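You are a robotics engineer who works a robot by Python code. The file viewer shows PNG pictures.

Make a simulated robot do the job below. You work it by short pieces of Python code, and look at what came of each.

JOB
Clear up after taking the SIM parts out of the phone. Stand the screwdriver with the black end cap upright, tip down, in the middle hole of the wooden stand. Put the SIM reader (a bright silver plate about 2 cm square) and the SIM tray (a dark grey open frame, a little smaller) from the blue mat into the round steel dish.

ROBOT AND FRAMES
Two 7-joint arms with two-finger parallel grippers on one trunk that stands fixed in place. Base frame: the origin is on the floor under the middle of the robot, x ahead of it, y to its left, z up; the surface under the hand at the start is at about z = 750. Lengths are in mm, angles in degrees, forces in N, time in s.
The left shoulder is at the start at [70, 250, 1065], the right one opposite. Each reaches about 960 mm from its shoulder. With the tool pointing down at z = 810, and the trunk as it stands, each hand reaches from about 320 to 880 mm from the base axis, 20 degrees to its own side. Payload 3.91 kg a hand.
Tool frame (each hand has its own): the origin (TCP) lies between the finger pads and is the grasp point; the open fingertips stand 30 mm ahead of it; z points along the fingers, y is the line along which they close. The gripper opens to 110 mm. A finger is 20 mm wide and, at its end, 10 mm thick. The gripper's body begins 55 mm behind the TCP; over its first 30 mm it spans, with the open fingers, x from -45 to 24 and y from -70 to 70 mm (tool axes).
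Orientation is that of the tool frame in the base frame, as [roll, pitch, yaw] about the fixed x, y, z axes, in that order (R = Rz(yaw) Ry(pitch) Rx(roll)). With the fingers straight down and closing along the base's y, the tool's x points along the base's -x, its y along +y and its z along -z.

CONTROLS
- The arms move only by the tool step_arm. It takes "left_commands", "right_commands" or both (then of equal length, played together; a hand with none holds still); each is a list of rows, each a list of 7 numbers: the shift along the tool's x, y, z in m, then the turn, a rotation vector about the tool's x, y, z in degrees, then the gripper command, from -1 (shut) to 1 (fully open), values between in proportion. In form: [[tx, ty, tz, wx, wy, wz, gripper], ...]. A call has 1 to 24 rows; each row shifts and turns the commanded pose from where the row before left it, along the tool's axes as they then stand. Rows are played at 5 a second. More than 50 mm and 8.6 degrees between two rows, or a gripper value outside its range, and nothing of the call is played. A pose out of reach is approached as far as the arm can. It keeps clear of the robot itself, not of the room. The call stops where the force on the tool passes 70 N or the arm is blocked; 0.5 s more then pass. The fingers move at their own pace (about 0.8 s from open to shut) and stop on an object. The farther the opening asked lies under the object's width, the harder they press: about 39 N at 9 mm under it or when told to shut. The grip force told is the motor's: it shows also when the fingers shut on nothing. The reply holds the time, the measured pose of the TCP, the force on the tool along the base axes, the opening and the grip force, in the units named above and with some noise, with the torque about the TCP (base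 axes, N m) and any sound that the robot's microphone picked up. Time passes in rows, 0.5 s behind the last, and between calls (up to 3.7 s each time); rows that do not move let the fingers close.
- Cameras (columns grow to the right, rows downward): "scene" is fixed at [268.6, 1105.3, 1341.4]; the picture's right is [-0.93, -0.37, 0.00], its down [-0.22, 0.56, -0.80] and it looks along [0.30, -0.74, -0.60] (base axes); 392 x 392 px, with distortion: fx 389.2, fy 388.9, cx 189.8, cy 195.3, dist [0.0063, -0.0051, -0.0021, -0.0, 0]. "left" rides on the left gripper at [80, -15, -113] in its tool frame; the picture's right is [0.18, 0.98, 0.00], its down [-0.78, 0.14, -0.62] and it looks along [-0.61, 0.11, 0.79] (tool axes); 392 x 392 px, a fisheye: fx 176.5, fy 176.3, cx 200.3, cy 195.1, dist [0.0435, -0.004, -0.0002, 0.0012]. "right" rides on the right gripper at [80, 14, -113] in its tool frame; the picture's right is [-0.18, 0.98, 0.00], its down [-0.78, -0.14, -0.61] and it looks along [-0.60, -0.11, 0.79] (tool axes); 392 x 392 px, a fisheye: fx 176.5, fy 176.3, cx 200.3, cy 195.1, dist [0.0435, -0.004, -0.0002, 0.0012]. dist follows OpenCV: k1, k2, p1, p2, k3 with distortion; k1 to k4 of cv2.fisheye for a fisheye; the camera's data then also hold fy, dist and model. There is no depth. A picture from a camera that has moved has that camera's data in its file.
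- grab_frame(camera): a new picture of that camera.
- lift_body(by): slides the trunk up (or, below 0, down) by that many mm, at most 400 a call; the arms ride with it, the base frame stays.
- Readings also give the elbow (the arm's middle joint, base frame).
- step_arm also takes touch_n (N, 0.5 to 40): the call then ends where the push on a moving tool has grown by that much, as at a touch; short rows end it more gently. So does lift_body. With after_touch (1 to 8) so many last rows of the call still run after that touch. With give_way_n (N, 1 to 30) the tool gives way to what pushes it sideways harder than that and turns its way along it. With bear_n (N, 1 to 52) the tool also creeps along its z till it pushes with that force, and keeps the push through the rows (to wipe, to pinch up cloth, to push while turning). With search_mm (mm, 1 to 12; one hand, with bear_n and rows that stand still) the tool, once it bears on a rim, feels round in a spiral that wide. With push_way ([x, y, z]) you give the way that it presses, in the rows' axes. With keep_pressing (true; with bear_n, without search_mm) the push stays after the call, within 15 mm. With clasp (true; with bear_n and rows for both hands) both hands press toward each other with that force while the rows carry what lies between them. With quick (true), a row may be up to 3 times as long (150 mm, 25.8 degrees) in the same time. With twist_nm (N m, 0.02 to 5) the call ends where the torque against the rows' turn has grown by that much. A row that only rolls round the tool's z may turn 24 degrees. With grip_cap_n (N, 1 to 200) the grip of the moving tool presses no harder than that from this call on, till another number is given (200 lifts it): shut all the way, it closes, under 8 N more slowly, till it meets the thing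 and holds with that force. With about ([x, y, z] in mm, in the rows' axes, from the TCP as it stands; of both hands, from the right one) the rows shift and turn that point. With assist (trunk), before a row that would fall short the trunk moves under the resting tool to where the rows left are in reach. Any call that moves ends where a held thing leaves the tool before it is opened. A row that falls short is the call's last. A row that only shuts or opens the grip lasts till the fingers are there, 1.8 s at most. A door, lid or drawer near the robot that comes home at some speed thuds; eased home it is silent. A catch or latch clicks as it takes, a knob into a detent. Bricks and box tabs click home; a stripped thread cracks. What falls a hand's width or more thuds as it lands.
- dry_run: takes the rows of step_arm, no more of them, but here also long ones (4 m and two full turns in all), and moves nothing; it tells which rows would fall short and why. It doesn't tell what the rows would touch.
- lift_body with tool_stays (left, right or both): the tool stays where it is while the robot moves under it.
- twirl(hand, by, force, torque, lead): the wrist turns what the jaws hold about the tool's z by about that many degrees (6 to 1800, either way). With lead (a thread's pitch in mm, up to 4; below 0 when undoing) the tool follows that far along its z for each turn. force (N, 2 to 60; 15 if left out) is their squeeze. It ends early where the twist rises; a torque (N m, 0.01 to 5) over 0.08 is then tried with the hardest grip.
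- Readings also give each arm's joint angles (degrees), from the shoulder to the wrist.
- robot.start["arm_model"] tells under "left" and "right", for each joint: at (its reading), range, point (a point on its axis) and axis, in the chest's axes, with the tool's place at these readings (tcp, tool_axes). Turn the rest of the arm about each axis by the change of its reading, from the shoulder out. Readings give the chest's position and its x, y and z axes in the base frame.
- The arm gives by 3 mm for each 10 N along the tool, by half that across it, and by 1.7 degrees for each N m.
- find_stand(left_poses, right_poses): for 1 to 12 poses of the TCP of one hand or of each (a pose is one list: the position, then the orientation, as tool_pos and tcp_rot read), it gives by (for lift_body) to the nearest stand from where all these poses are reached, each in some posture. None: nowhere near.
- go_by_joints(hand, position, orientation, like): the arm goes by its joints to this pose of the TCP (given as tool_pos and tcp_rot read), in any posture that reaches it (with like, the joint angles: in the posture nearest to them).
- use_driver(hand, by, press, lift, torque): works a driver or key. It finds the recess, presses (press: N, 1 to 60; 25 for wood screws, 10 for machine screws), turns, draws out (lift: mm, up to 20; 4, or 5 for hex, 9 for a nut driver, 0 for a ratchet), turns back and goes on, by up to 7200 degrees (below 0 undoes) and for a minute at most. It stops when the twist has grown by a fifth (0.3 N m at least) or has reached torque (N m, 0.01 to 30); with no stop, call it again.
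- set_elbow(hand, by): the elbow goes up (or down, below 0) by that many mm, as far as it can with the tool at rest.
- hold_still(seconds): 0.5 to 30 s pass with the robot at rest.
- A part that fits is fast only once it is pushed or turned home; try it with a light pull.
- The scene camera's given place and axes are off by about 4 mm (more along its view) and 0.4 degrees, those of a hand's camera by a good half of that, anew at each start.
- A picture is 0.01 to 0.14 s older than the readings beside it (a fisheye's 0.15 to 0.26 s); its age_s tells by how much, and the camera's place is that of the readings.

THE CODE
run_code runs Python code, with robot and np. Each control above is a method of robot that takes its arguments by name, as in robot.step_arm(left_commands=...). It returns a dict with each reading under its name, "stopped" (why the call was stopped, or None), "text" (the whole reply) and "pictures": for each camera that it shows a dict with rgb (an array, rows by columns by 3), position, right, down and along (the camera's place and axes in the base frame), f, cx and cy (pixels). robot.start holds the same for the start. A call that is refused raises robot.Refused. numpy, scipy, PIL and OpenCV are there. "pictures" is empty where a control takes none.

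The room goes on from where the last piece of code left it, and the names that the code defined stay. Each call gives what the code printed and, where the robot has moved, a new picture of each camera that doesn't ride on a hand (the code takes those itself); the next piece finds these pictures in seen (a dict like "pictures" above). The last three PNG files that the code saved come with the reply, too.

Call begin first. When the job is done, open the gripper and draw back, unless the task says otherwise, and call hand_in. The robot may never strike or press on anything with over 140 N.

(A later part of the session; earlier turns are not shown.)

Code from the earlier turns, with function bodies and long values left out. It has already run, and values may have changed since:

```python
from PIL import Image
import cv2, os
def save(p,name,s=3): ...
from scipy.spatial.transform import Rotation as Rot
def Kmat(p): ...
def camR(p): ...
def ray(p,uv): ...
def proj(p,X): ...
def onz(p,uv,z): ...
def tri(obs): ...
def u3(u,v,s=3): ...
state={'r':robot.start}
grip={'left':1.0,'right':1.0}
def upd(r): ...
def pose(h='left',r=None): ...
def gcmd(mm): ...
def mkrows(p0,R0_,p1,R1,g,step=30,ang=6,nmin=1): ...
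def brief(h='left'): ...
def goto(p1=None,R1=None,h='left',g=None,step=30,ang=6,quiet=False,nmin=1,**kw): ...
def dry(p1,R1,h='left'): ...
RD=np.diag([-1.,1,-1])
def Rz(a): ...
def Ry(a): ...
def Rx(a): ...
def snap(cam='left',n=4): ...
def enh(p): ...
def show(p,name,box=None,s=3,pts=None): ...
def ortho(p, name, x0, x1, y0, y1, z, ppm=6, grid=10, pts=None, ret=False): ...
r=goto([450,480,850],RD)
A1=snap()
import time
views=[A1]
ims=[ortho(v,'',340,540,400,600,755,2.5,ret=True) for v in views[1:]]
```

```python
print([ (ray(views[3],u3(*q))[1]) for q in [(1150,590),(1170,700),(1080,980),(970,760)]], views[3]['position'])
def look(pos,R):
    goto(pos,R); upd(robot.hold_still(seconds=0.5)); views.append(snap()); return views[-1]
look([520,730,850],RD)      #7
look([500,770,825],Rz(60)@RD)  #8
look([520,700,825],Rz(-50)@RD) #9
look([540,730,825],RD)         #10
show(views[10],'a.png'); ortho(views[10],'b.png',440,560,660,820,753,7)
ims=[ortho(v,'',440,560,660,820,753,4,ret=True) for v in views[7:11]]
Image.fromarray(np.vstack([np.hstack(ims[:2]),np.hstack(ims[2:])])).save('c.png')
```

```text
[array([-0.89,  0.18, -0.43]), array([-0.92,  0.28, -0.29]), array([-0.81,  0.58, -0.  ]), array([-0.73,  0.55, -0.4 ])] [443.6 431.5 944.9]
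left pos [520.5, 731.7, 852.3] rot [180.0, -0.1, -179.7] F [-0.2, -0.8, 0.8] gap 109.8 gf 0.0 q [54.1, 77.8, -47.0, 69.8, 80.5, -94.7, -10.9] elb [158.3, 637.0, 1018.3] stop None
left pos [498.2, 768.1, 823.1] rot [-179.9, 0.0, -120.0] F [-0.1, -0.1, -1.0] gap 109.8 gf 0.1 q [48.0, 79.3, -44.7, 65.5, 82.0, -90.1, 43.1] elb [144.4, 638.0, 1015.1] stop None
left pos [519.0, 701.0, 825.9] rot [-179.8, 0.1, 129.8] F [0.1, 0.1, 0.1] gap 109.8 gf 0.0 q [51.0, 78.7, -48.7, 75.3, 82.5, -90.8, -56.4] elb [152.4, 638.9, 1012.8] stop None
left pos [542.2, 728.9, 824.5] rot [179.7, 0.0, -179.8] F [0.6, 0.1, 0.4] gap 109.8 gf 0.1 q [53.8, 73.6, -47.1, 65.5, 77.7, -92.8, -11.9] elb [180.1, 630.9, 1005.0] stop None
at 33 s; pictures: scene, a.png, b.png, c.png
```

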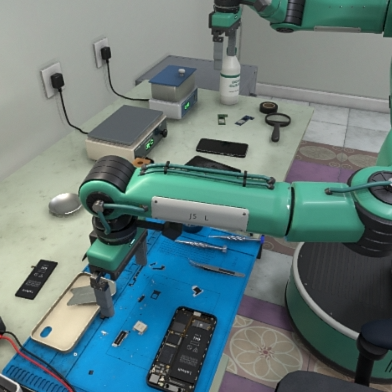

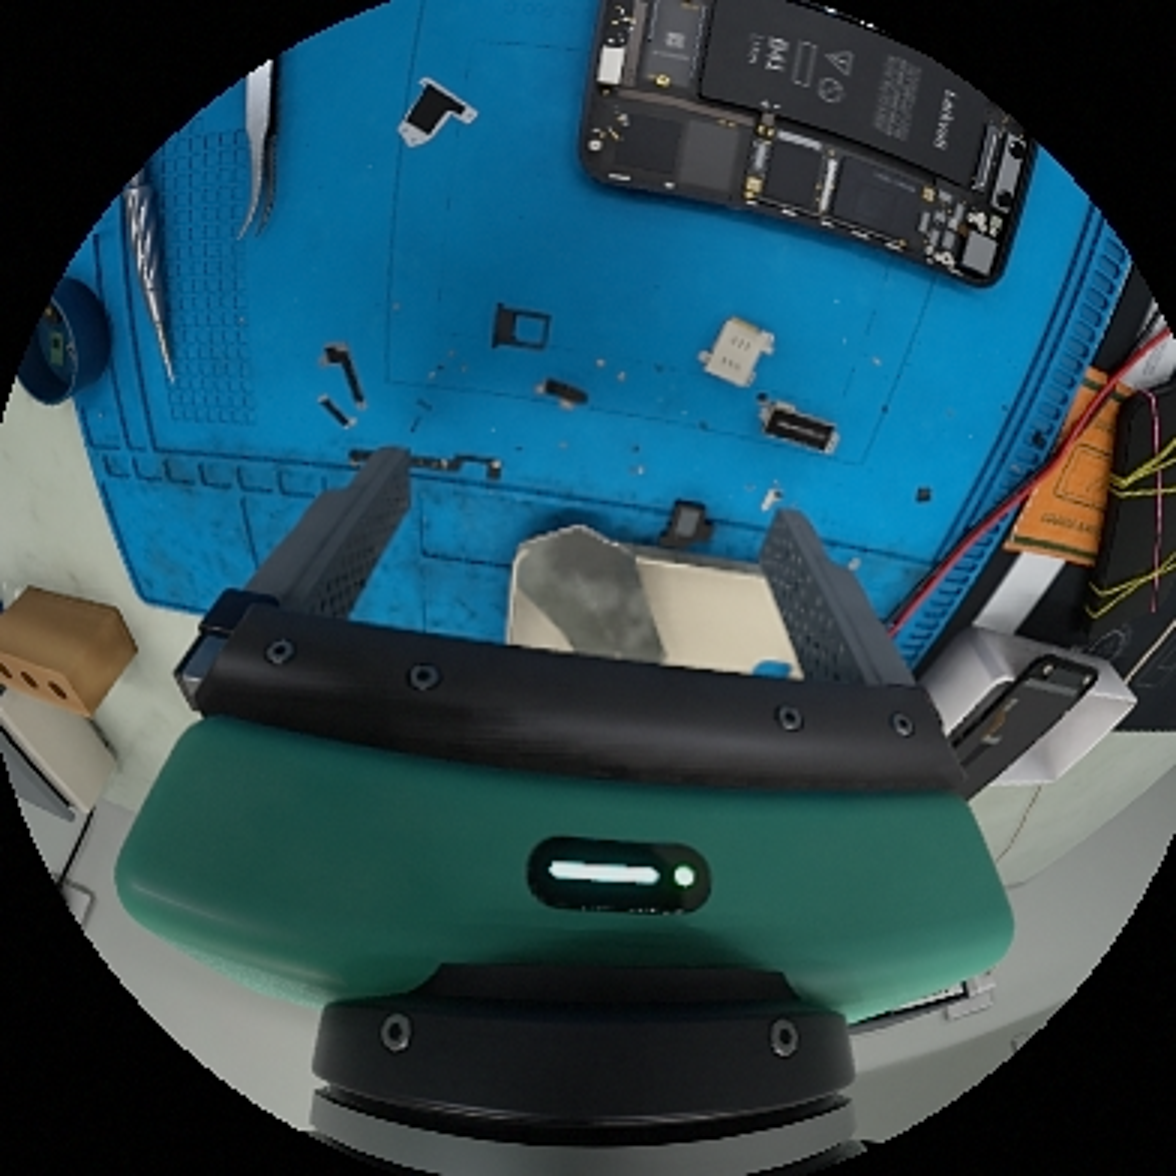

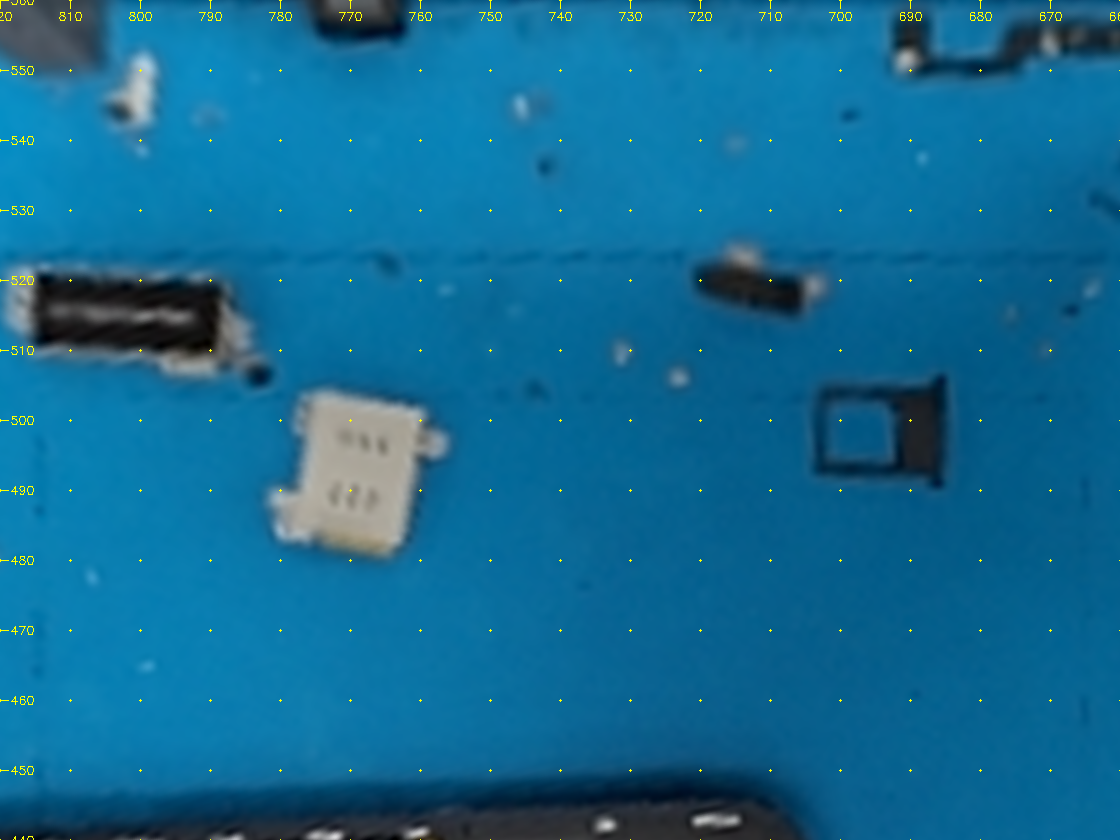

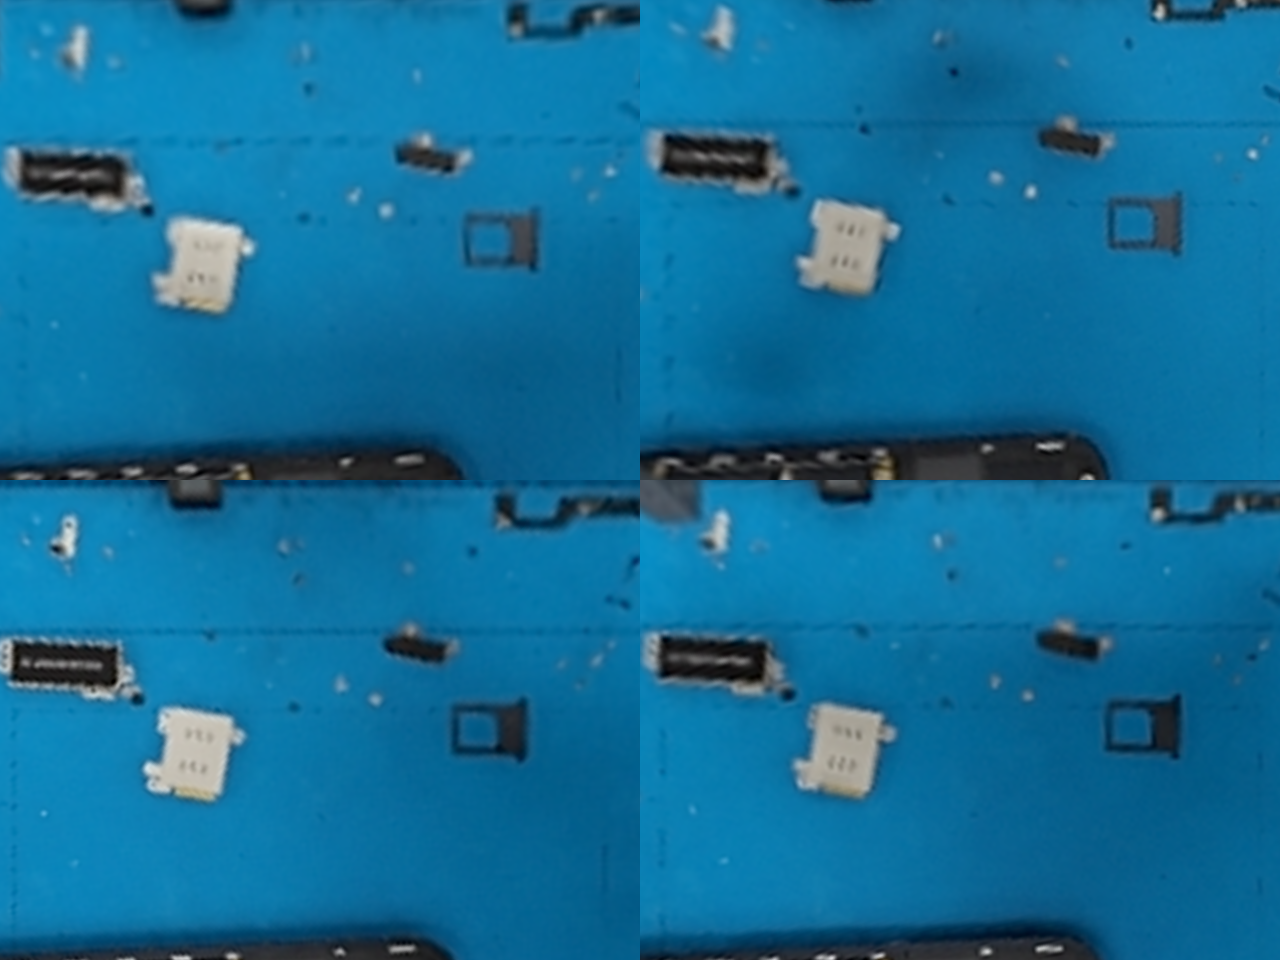

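```python
goto([560,700,900],RD)
look([740,540,900],RD)   #11
look([720,420,900],RD)   #12
show(views[11],'a.png'); show(views[12],'b.png'); ortho(views[12],'c.png',640,760,340,480,811,6)
```

```text
left pos [557.3, 698.2, 899.6] rot [179.7, 0.0, -179.9] F [0.3, 0.5, -0.1] gap 109.8 gf 0.0 q [61.6, 71.8, -44.9, 68.9, 74.9, -103.1, -8.0] elb [196.9, 626.3, 1010.3] stop None
left pos [742.6, 542.3, 901.9] rot [-179.9, -0.3, 180.0] F [0.9, 0.0, 0.0] gap 109.8 gf 0.0 q [78.7, 41.0, -52.0, 43.9, 61.3, -104.0, -3.5] elb [381.6, 496.7, 1016.7] stop None
left pos [716.4, 416.7, 900.4] rot [-180.0, -0.2, -179.9] F [-0.8, 0.1, 0.5] gap 109.8 gf 0.0 q [72.7, 41.3, -51.0, 67.1, 66.1, -108.8, 17.3] elb [369.1, 502.3, 985.1] stop None
at 39 s; pictures: scene, a.png, b.png, c.png
```

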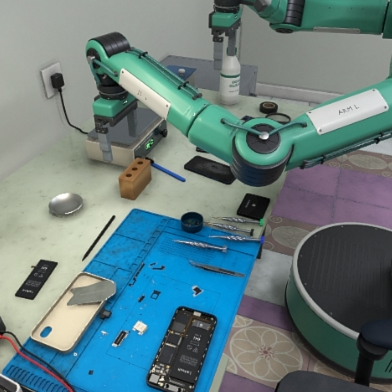

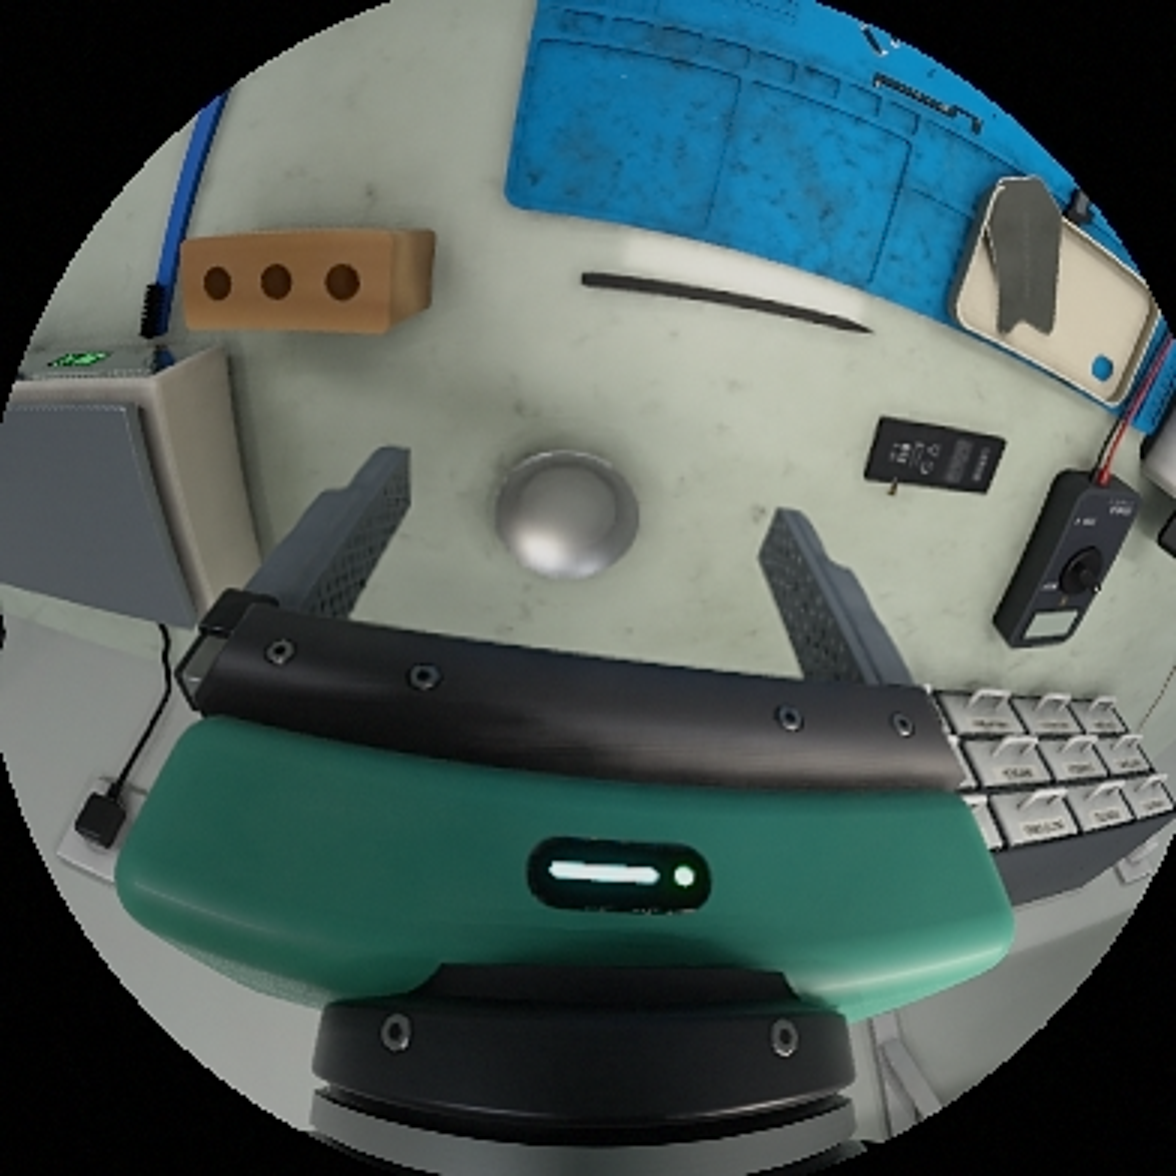

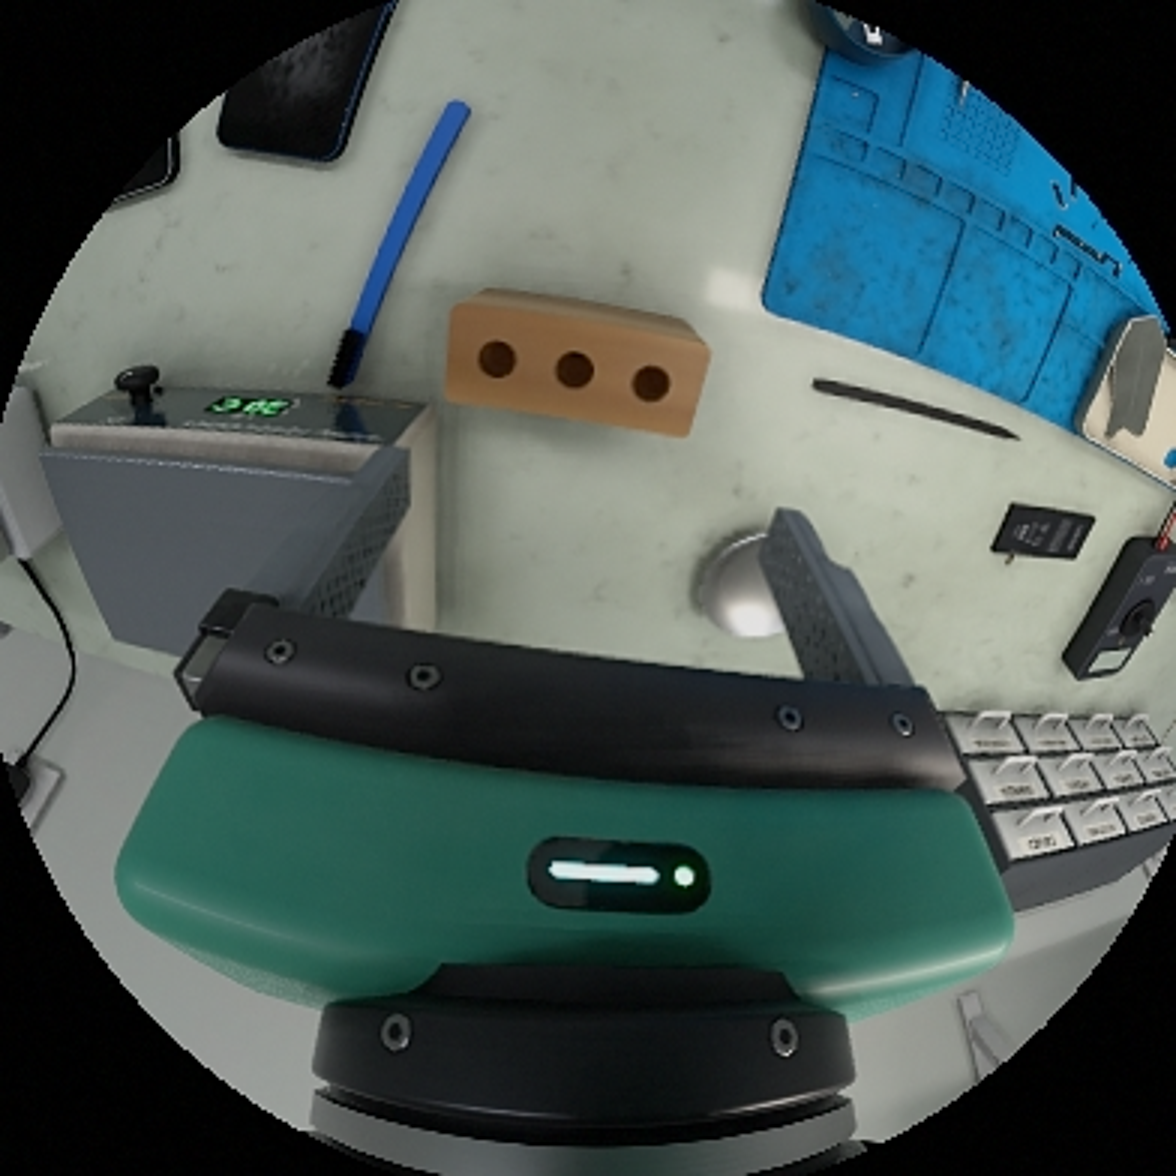

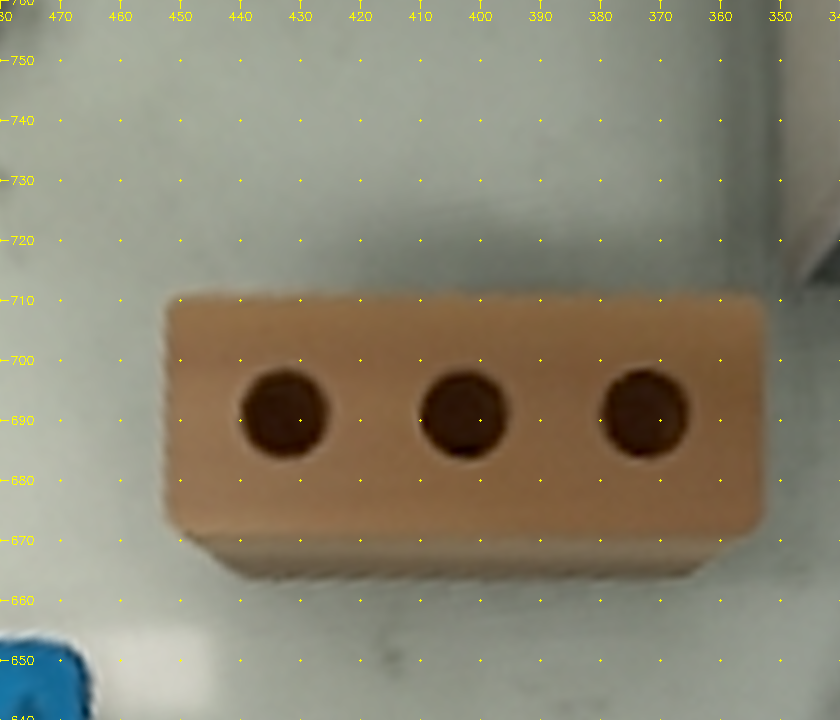

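```python
look([690,450,890],Rz(80)@RD)    #13
look([700,380,890],Rz(-70)@RD)   #14
look([650,430,880],Ry(-25)@RD)   #15
look([640,540,850],Ry(20)@RD)    #16
look([560,640,830],Rz(20)@Rx(20)@RD)  #17
look([520,600,830],Rz(-20)@Rx(-20)@RD)  #18
look([520,560,880],RD) #19
import pickle
pickle.dump(views,open('views.pkl','wb'))
ims=[cv2.resize(enh(v),None,fx=1.3,fy=1.3) for v in views[13:19]]
Image.fromarray(np.vstack([np.hstack(ims[:3]),np.hstack(ims[3:])])).save('a.png')
```

```text
left pos [692.6, 453.0, 889.3] rot [-179.8, -0.1, -100.0] F [-1.0, 0.6, -0.6] gap 109.8 gf 0.1 q [69.7, 46.8, -50.1, 71.1, 67.8, -107.5, 95.7] elb [341.9, 531.0, 978.0] stop None
left pos [701.9, 381.5, 890.2] rot [179.9, 0.2, 110.1] F [-0.7, 0.6, -0.2] gap 109.8 gf 0.1 q [76.3, 44.4, -63.0, 73.8, 75.4, -103.1, -44.6] elb [360.9, 516.9, 999.8] stop None
left pos [649.3, 430.0, 879.4] rot [-179.8, 25.2, -179.6] F [-0.5, -0.1, 0.7] gap 109.8 gf 0.2 q [59.4, 63.0, -51.3, 100.2, 65.4, -81.0, 31.1] elb [244.5, 596.2, 975.1] stop None
left pos [640.0, 541.6, 850.4] rot [-179.9, -20.4, -180.0] F [-0.1, 0.0, 0.9] gap 109.8 gf 0.1 q [77.1, 51.0, -69.8, 57.5, 79.3, -114.2, 5.0] elb [330.5, 547.8, 1012.2] stop None
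left pos [561.4, 638.3, 830.8] rot [159.7, 0.0, -160.1] F [-0.4, -0.3, -0.5] gap 109.8 gf 0.0 q [72.6, 71.2, -74.7, 82.4, 67.0, -98.1, 29.6] elb [210.2, 621.9, 1030.8] stop None
left pos [516.8, 597.6, 828.6] rot [-160.1, 0.4, 160.0] F [1.0, 0.1, -1.0] gap 109.8 gf 0.2 q [65.6, 78.1, -67.8, 79.0, 104.2, -93.5, -19.9] elb [168.4, 638.3, 1030.4] stop None
left pos [524.3, 562.6, 882.2] rot [179.7, -0.1, 180.0] F [0.7, 0.7, 0.1] gap 109.8 gf 0.1 q [69.4, 79.4, -65.6, 95.9, 86.3, -94.5, 15.5] elb [160.2, 637.5, 1043.6] stop None
at 62 s; pictures: scene, a.png
```

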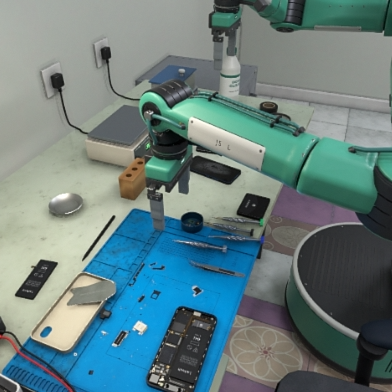

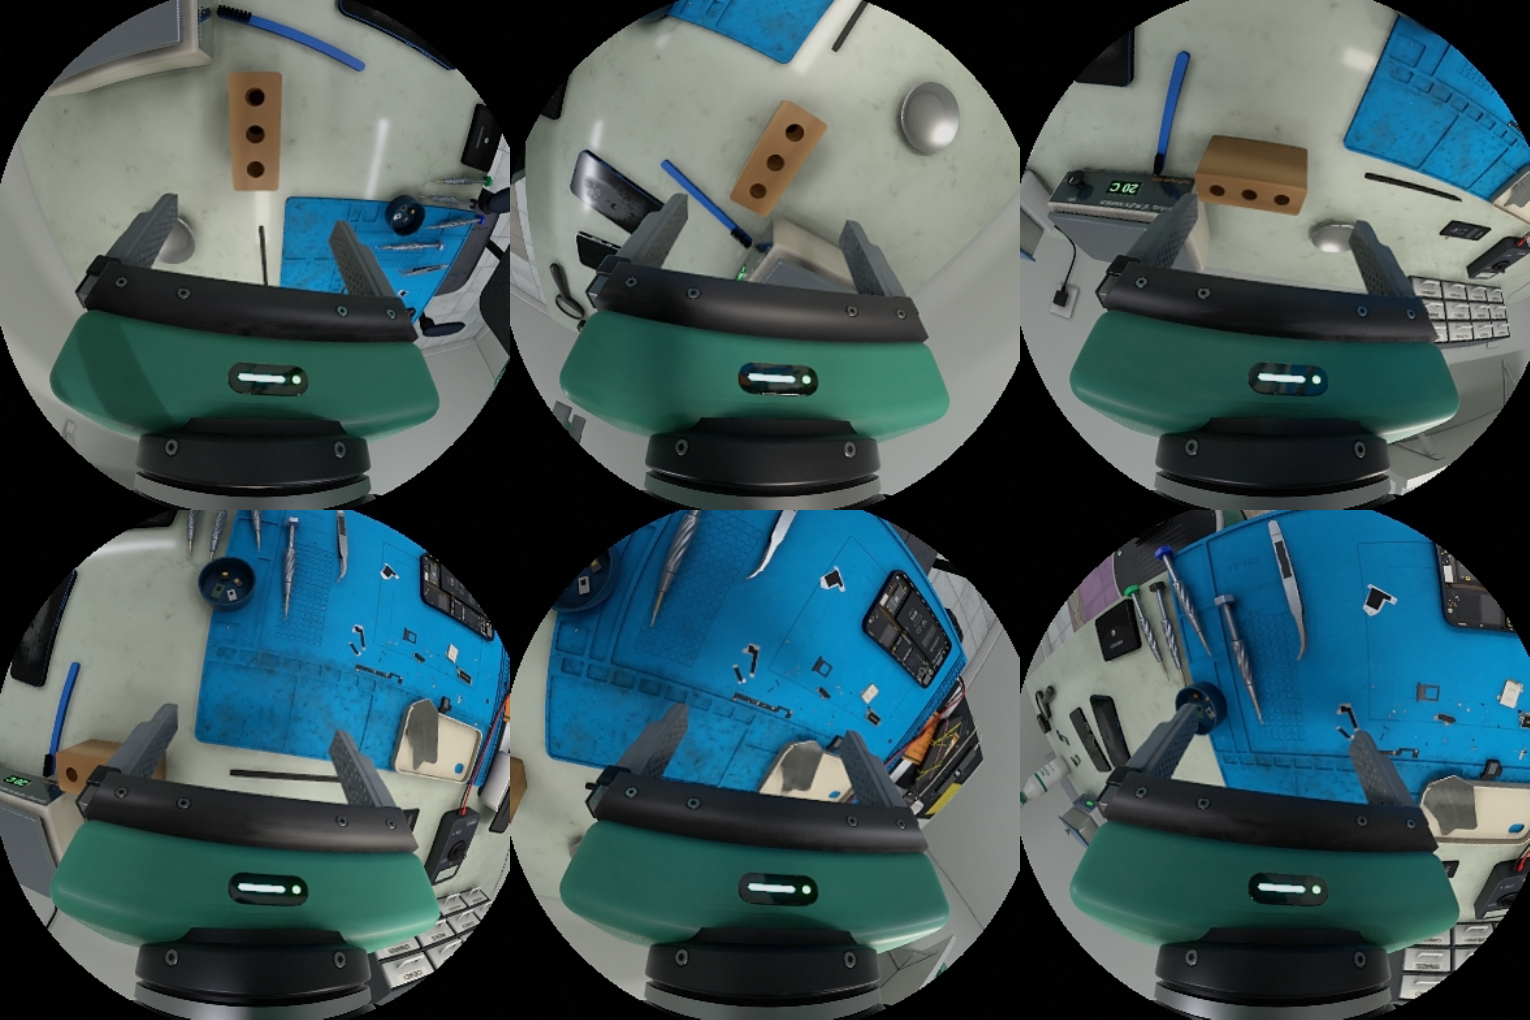

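```python
from scipy.optimize import least_squares
from scipy.sparse import lil_matrix
# mask of gripper in left picture (open fingers)
mask=np.zeros((392,392),np.uint8); cv2.circle(mask,(200,195),192,255,-1)
poly=np.array([(0,900),(100,850),(165,690),(190,610),(235,575),(320,475),(380,435),(420,440),(420,520),(370,615),(770,660),(745,550),(770,495),(810,500),(870,570),(925,675),(960,700),(985,800),(1176,900),(1176,1176),(0,1176)])/3
cv2.fillPoly(mask,[poly.astype(np.int32)],0)
def patch(p,X,half=9,ppm=2.5,z=None):
    n=int(half*ppm); d=(np.arange(-n,n+1))/ppm
    Yy,Xx=np.meshgrid(X[1]-d,X[0]-d); P=np.stack([Xx.ravel(),Yy.ravel(),np.full(Xx.size,X[2])],1)
    uv=proj(p,P).reshape(*Xx.shape,2).astype(np.float32)
    ok=cv2.remap(mask,uv[...,0],uv[...,1],cv2.INTER_NEAREST).min()>0
    return cv2.remap(p['rgb'].astype(np.float32),uv[...,0],uv[...,1],cv2.INTER_CUBIC),ok
def hp(a): return a-cv2.GaussianBlur(a,(0,0),8)
def match(pr,pv,X,half=9,srch=8,ppm=2.5):
    t,ok=patch(pr,X,half+srch,ppm); _,ok=patch(pr,X,half,ppm)
    if not ok: return None
    s,_=patch(pv,X,half+srch,ppm); _,ok=patch(pv,X,half+3,ppm)
    if not ok: return None
    m=int(srch*ppm); t=hp(t)[m:-m,m:-m]; s=hp(s)
    c=cv2.matchTemplate(s,t,cv2.TM_CCOEFF_NORMED); i,j=np.unravel_index(c.argmax(),c.shape)
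    if c.max()<0.75 or min(i,j)==0 or max(i,j)==c.shape[0]-1: return None
    di=0.5*(c[i-1,j]-c[i+1,j])/(c[i-1,j]-2*c[i,j]+c[i+1,j]); dj=0.5*(c[i,j-1]-c[i,j+1])/(c[i,j-1]-2*c[i,j]+c[i,j+1])
    return proj(pv,X+np.array([-(i+di-m)/ppm,-(j+dj-m)/ppm,0]))[0],c.max()
def depth(p,X): return np.linalg.norm(np.array(X)-p['position'])
# candidates
cands=[]
for vi in [1,3,5,8,9,10,11,12,13,14,16,17,18]:
    v=views[vi]; c=v['position']
    a=ortho(v,'',c[0]-150,c[0]+150,c[1]-150,c[1]+150,752,2.5,ret=True)
    g=cv2.GaussianBlur(cv2.cvtColor(a,cv2.COLOR_RGB2GRAY),(0,0),1.5)
    cs=cv2.goodFeaturesToTrack(g,80,0.01,25,blockSize=11)
    for q in cs[:,0]:
        X=np.array([c[0]+150-(q[1]+.5)/2.5,c[1]+150-(q[0]+.5)/2.5,752])
        if X[0]<362: continue
        if 660<X[0]<900 and 200<X[1]<475: continue
        if not patch(v,X)[1]: continue
        if all(np.linalg.norm(X-Y)>8 for Y,_ in cands): cands.append((X,vi))
for y in (372.5,402.5,432.5): cands.append((np.array([691,y,811.]),12))
tracks=[]
for X,vi in cands:
    ob=[(vi,proj(views[vi],X)[0])]
    for j,v in enumerate(views):
        if j==vi or depth(v,X)>330: continue
        m=match(views[vi],v,X,half=9 if X[2]<800 else 11)
        if m: ob.append((j,m[0]))
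    if len(ob)>=4: tracks.append((X,ob))
print(len(cands),len(tracks),sum(len(o) for _,o in tracks), np.bincount([j for _,o in tracks for j,_ in o]))
def corr(p,he,dv=None):
    q=dict(p); Rc=camR(p); U,_,Vt=np.linalg.svd(Rc); Rc=U@Vt
    pos=p['position']+Rc@he[:3]; Rc=Rc@Rot.from_rotvec(he[3:6],degrees=True).as_matrix()
    if dv is not None:
        pos=pos+dv[:3]; Rc=Rot.from_rotvec(dv[3:],degrees=True).as_matrix()@Rc
    q['position']=pos; q['right'],q['down'],q['along']=Rc.T; return q
def BA(tracks,sp=0.4,sr=0.1):
    nv=len(views); nt=len(tracks)
    ob=[(j,t,uv) for t,(X,o) in enumerate(tracks) for j,uv in o]
    J=np.array([o[0] for o in ob]);T=np.array([o[1] for o in ob]);UV=np.array([o[2] for o in ob])
    def f(x):
        he=x[:6];dv=x[6:6+6*nv].reshape(nv,6);P=x[6+6*nv:].reshape(nt,3);res=np.zeros((len(ob),2))
        for j in range(nv):
            k=J==j
            if k.any(): res[k]=proj(corr(views[j],he,dv[j]),P[T[k]])-UV[k]
        res=res/0.3; n=np.linalg.norm(res,axis=1,keepdims=True)+1e-9
        res=res/n*np.sqrt(2*np.log1p(n**2/2))
        return np.concatenate([res.ravel(),(dv/np.array([sp]*3+[sr]*3)).ravel(),he/np.array([3,3,3,.4,.4,.4])])
    S=lil_matrix((2*len(ob)+6*nv+6,6+6*nv+3*nt),dtype=int)
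    for i,(j,t,_) in enumerate(ob):
        S[2*i:2*i+2,:6]=1;S[2*i:2*i+2,6+6*j:12+6*j]=1;S[2*i:2*i+2,6+6*nv+3*t:9+6*nv+3*t]=1
    for i in range(6*nv): S[2*len(ob)+i,6+i]=1
    for i in range(6): S[2*len(ob)+6*nv+i,i]=1
    x0=np.concatenate([np.zeros(6+6*nv),np.array([X for X,_ in tracks]).ravel()])
    from scipy.optimize._numdiff import approx_derivative,group_columns
    S=S.tocsr(); G=group_columns(S); x=x0.copy(); lam=1e-3
    for it in range(60):
        r=f(x); Jm=approx_derivative(f,x,method='2-point',abs_step=1e-4,sparsity=(S,G)).toarray()
        H=Jm.T@Jm
        while True:
            dx=-np.linalg.solve(H+lam*np.diag(np.diag(H)),Jm.T@r)
            if (f(x+dx)**2).sum()<(r**2).sum() or lam>1e3: break
            lam*=5
        x+=dx; lam=max(lam/10,1e-9)
        if np.abs(dx[:6]).max()<1e-4: break
    r=f(x)[:2*len(ob)].reshape(-1,2)
    print('it',it,'median px',np.median(np.linalg.norm(r,axis=1))*0.3,'sd he',np.sqrt(np.diag(np.linalg.inv(H))[:6]))
    return x[:6],x[6:6+6*nv].reshape(nv,6),x[6+6*nv:].reshape(nt,3)
he,dv,P=BA(tracks)
print(he); print(dv); print(P[-3:]); print(np.percentile(P[:,2],[5,25,50,75,95]))
```

```text
286 145 853 [46 45 37 40 43 33 46 54 62 62 54 22 27 17 21 26 64 60 35 59]
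it 19 median px 0.12394095661473661 sd he [0.22 0.5  0.56 0.06 0.05 0.05]
[ 3.14  0.53  6.44 -0.   -0.11  0.02]
[[-0.6   0.   -0.65 -0.06  0.1   0.01]
 [ 0.67 -1.09  0.1  -0.15 -0.13 -0.06]
 [-0.26  0.5  -0.18  0.06  0.07  0.11]
 [-0.14  0.01  0.    0.03  0.02 -0.07]
 [ 0.21  0.66 -0.16  0.04  0.03  0.07]
 [-0.18 -0.28 -0.   -0.08  0.04 -0.11]
 [ 0.24 -0.06  0.53  0.   -0.08  0.03]
 [-0.15 -0.24 -0.42 -0.02  0.05 -0.06]
 [-0.03 -0.3   0.08 -0.05  0.02 -0.02]
 [-0.21  0.56  1.37  0.02 -0.03 -0.02]
 [ 0.52 -0.05 -0.58 -0.02 -0.09  0.14]
 [ 0.09  0.09  0.45  0.06  0.    0.  ]
 [ 0.13 -0.06  0.03 -0.03 -0.04  0.01]
 [-0.38  0.11  0.12  0.01  0.11  0.03]
 [ 0.11  0.2  -0.03  0.08 -0.03 -0.02]
 [-0.02  0.03 -0.17 -0.02  0.01 -0.03]
 [ 0.08  0.09  0.37  0.07  0.03  0.04]
 [-0.    0.13 -0.41  0.02  0.03  0.01]
 [ 0.04 -0.35  0.15 -0.1   0.02 -0.03]
 [-0.03  0.04 -0.57  0.    0.06 -0.06]]
[[694.83 375.86 806.58]
 [694.94 405.78 806.67]
 [694.98 435.75 806.49]]
[750.08 751.55 752.97 756.49 763.63]
at 62 s; pictures: none, as the robot has not moved
```

```python
V=[corr(v,he,dv[i]) for i,v in enumerate(views)]
tab=P[(P[:,1]<478)&(P[:,0]>480)&(P[:,2]<760)|((P[:,0]>660)&(P[:,2]<760))]; print('table',tab)
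mat=P[(P[:,1]>640)&(P[:,0]<540)&(P[:,0]>450)]; print('mat',np.sort(mat[:,2]))
p=V[10]; tp,tR=views[10]['tool']
pts=[tp+tR@np.array([sx*10,sy*w,30]) for sx in(-1,1) for sy in (-1,1) for w in (55,65)]
show(p,'a.png',(90,130,310,240),6,pts)
ims=[]
for i in [1,3,5]:
    ortho(V[i],'t.png',360,500,445,505,756,7); ims.append(np.array(Image.open('t.png')))
Image.fromarray(np.hstack(ims)).save('b.png'); os.remove('t.png')
```

```text
table [[885960.06   5187.69 -67439.3 ]
 [   689.02    526.92    749.64]
 [   658.27    420.31    748.51]
 [   661.18    588.21    751.55]
 [   592.77    339.85    750.99]
 [   686.08    536.59    750.9 ]
 [   662.26    521.86    745.35]
 [   662.1     496.78    751.98]
 [   660.78    550.98    752.5 ]
 [   651.4     307.05    750.62]
 [   645.18    321.64    750.97]
 [   615.27    321.14    754.57]
 [   685.2     550.38    750.21]
 [   540.2     439.46    748.84]
 [   603.99    335.65    750.92]
 [   661.62    534.34    752.05]]
mat [750.59 751.05 751.1  751.23 751.3  751.3  751.36 751.41 751.47 751.53 751.54 751.63 751.65 751.67 751.7  752.18 752.18 752.21 752.57 753.12 753.3  753.32
 753.39 753.66]
at 62 s; pictures: a.png, b.png
```

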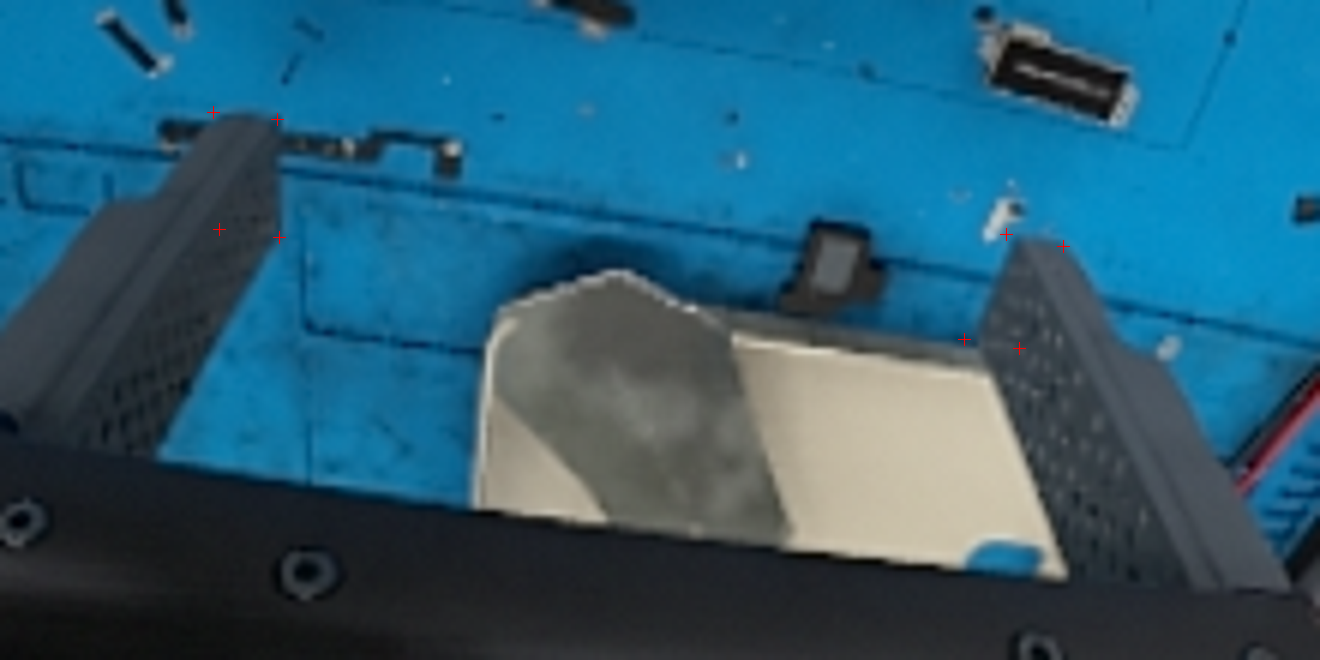

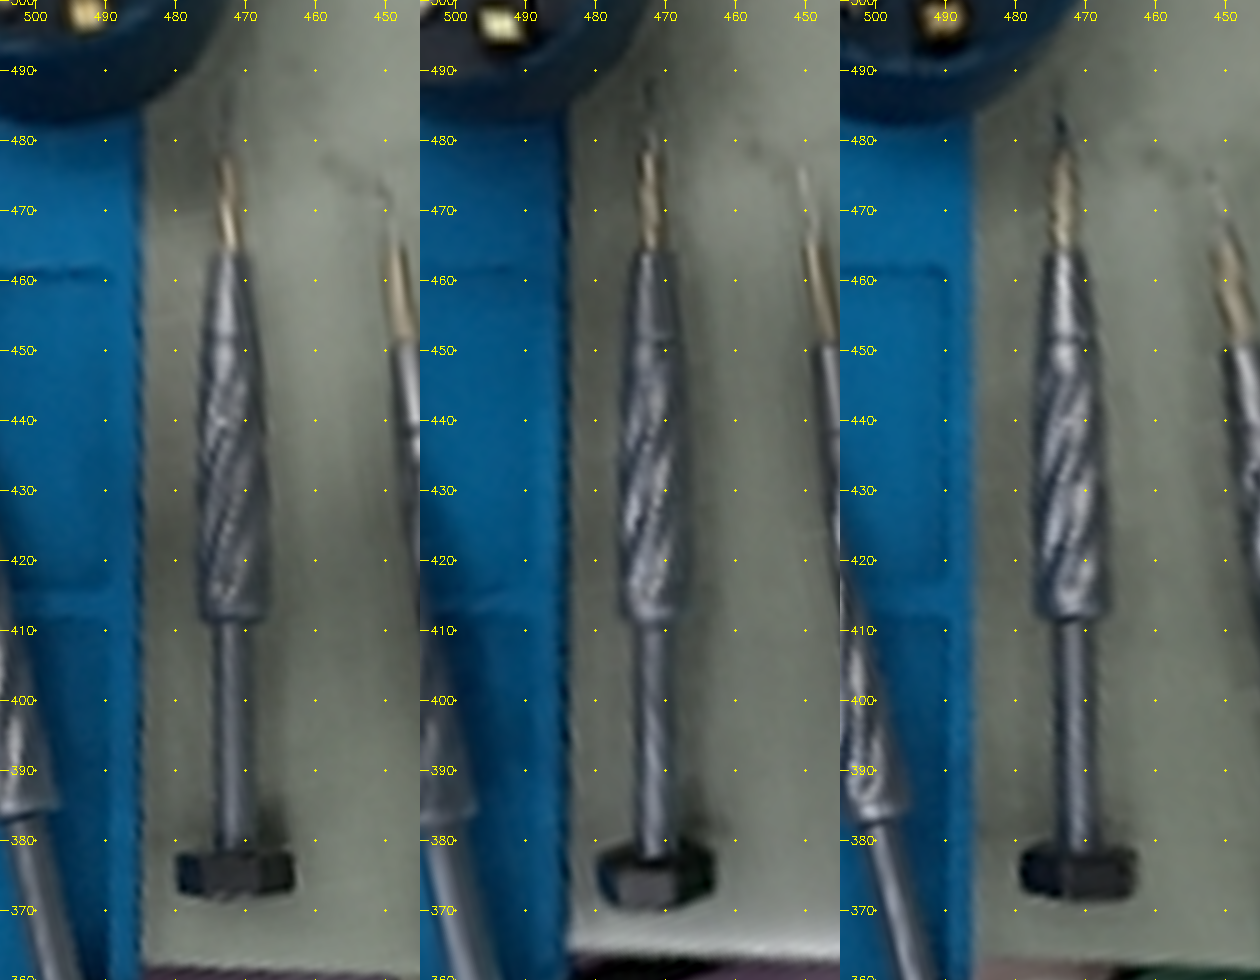

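```python
AM=robot.start['arm_model']['left']
def fk(q,r=None):
    r=r or state['r']
    cp=np.array(r['chest position']); cR=np.array(r['chest axes']).T
    Rm=np.eye(3); t=np.zeros(3); pts=[]
    for i in range(7):
        a=np.array(AM['axis'][i]); a=a/np.linalg.norm(a); pt=np.array(AM['point'][i])
        pts.append(Rm@pt+t)
        Ri=Rot.from_rotvec(a*(q[i]-AM['at'][i]),degrees=True).as_matrix()
        t=Rm@(pt-Ri@pt)+t; Rm=Rm@Ri
    return cp+cR@(Rm@np.array(AM['tcp'])+t), cR@Rm@np.array(AM['tool_axes']).T, cp+np.array(pts)@cR.T
q=np.array(state['r']['left_joint angles']); print(fk(q)[0],pose()[0],fk(q)[2],state['r']['left_elbow'])
lo,hi=np.array(AM['range']).T
def ik(p,Rt,q0,w=0.02):
    def f(q):
        a,b,_=fk(q); return np.concatenate([a-p,3*Rot.from_matrix(b.T@Rt).as_rotvec(degrees=True),w*(q-q0)])
    s=least_squares(f,np.clip(q0,lo+1,hi-1),bounds=(lo,hi)); return s.x,np.linalg.norm(s.fun[:6])
def Rins(a,th):  # hand heading a (deg), pointing th below horizontal, camera up
    return Rz(a)@Ry(-(90-th))@Rz(180)@RD
print(Rins(0,15))
for a in (30,0,-30,-45,-60,-90):
  for sg in (-1,1):
    qq=q.copy(); yaw=a+sg*180
    if abs(yaw)>200: continue
    ok=0
    for s in np.linspace(0,1,8): qq,e=ik(np.array([560,480,950]),Rz(yaw*s)@RD,qq); ok=max(ok,e)
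    for s in np.linspace(0,1,8): qq,e=ik(np.array([560,480,950])*(1-s)+s*np.array([695,406,920]),Rins(a,90-78*s),qq); ok=max(ok,e)
    qq,e=ik(np.array([695,406,825]),Rins(a,12),qq)
    print(a,yaw,round(ok,1),round(e,1),qq,fk(qq)[2][[3,5]].ravel())
```

```text
[519.47 560.66 884.06] [524.4 562.3 882.6] [[  69.6   173.7  1070.07]
 [  69.6   249.3  1070.1 ]
 [  90.28  367.21 1062.33]
 [ 158.14  639.03 1045.81]
 [ 277.27  626.57 1054.08]
 [ 518.85  559.29 1074.06]
 [ 519.09  559.62 1019.06]] [160.2, 637.5, 1043.6]
[[ 0.26 -0.    0.97]
 [-0.   -1.    0.  ]
 [ 0.97 -0.   -0.26]]
30 -150 0.0 0.0 [ 59.18  55.66 -80.84 102.85 -11.08 -75.97 -80.35] [278.97 568.37 948.92 533.98 313.2  864.53]
0 -180 0.0 0.0 [ 36.41  62.73 -52.97 103.22 -13.33 -34.17 -95.07] [196.47 597.46 918.38 509.15 406.15 864.52]
0 180 82.3 0.0 [ 16.07   6.4   18.2  103.23  26.84 -46.12 157.43] [197.6  300.11 694.1  509.12 406.08 864.38]
-30 150 5.5 0.0 [ 16.2   32.26   5.37  91.57  79.96 -46.49 133.79] [182.75 464.37 751.86 534.04 498.97 864.38]
-45 135 0.0 0.0 [ 30.23  57.69 -32.54  81.97 134.75 -36.5  103.29] [196.35 581.56 886.07 563.56 537.43 864.41]
-60 120 0.0 0.0 [ 38.56  54.61 -37.06  70.16 139.76 -57.21  94.55] [232.54 568.37 891.29 602.05 566.96 864.42]
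-90 90 0.0 0.0 [ 57.84  41.32 -45.99  37.4  135.75 -99.69  81.1 ] [339.25 502.58 916.92 694.97 591.87 864.44]
at 62 s; pictures: none, as the robot has not moved
```

```python
def mpose(h='left',n=4):
    ps=[];Rs=[]
    for i in range(n):
        upd(robot.hold_still(seconds=0.5)); a,b=pose(h); ps.append(a); Rs.append(b)
    return np.mean(ps,0),Rot.from_matrix(Rs).mean().as_matrix(),np.array(ps)
print(mpose()[2])
goto([570,420,830],RD,g=-1)
print(mpose()[2])
goto([570,420,795],RD)
print(mpose()[2])
C0=snap(); C0c=corr(C0,he); tp,tR=C0['tool']
show(C0c,'a.png',(150,120,250,220),10,[tp+tR@np.array([sx*10,w,30]) for sx in(-1,1) for w in (-10,0,10)])
r=upd(robot.step_arm(left_commands=[[0,0,0.001,0,0,0,-1]]*22,touch_n=2)); print(r['text'])
print(mpose()[2]); brief()
```

```text
[[524.4 562.4 882.6]
 [524.4 562.4 882.6]
 [524.4 562.4 882.6]
 [524.4 562.4 882.5]]
left pos [566.3, 421.2, 830.0] rot [179.8, -0.3, 179.9] F [-0.6, -0.5, 0.8] gap 0.0 gf 24.7 q [68.8, 65.2, -69.3, 100.7, 81.4, -93.1, 33.5] elb [244.0, 604.3, 1008.0] stop None
[[566.2 421.3 830. ]
 [566.1 421.4 830. ]
 [566.1 421.5 830. ]
 [566.1 421.5 830. ]]
left pos [570.0, 420.6, 795.8] rot [-179.8, 0.4, -179.6] F [0.0, 0.4, -0.2] gap 0.0 gf 24.1 q [65.5, 64.6, -70.1, 99.4, 79.2, -88.8, 33.5] elb [245.4, 602.3, 997.2] stop None
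[[569.7 420.5 796. ]
 [569.7 420.6 796. ]
 [569.7 420.6 796.1]
 [569.7 420.6 796. ]]
clock: 74.4
left_tool_pos: [571.2, 418.3, 779.8]
left_tcp_rot: [-179.9, 0.3, -179.7]
left_wrist_force: [0.0, 0.4, -0.1]
left_ft_torque: [-0.02, 0.03, 0.02]
left_finger_gap: 0.0
left_grasp_force: 24.5
left_joint angles: [64.1, 64.2, -70.4, 98.8, 78.4, -87.3, 33.3]
left_elbow: [243.7, 601.6, 992.6]
right_tool_pos: [577.3, 61.8, 1006.2]
right_tcp_rot: [-179.8, -0.1, -180.0]
right_wrist_force: [0.6, 0.5, 0.4]
right_ft_torque: [-0.02, 0.01, 0.0]
right_finger_gap: 109.8
right_grasp_force: 0.0
right_joint angles: [85.3, 4.0, -63.4, 82.4, 81.0, -115.2, 75.2]
right_elbow: [469.9, -260.0, 1043.2]
left joints allow a turn about the tool's z of: [200.0, -140.0]
trunk travel left (down, up): [-504.0, 436.0]
chest position: [4.5, 2.1, 1069.0]
chest axes: [[1.0, -0.0001, -0.004], [0.0001, 1.0, -0.0017], [0.004, 0.0017, 1.0]]
stopped in row 17 (left hand): the force on the tool changed by as much as was asked; the commanded pose now lies on the row's line, as far along as the tool got
[[571.3 418.2 779.8]
 [571.4 417.9 779.8]
 [571.4 417.9 779.8]
 [571.4 417.9 779.8]]
left pos [571.4, 417.9, 779.8] rot [-179.9, 0.3, -179.7] F [-0.2, 1.6, 1.6] gap 0.0 gf 24.1 q [64.2, 64.1, -70.4, 98.8, 78.3, -87.4, 33.3] elb [246.5, 601.4, 992.7] stop None
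at 76 s; pictures: scene, a.png
```

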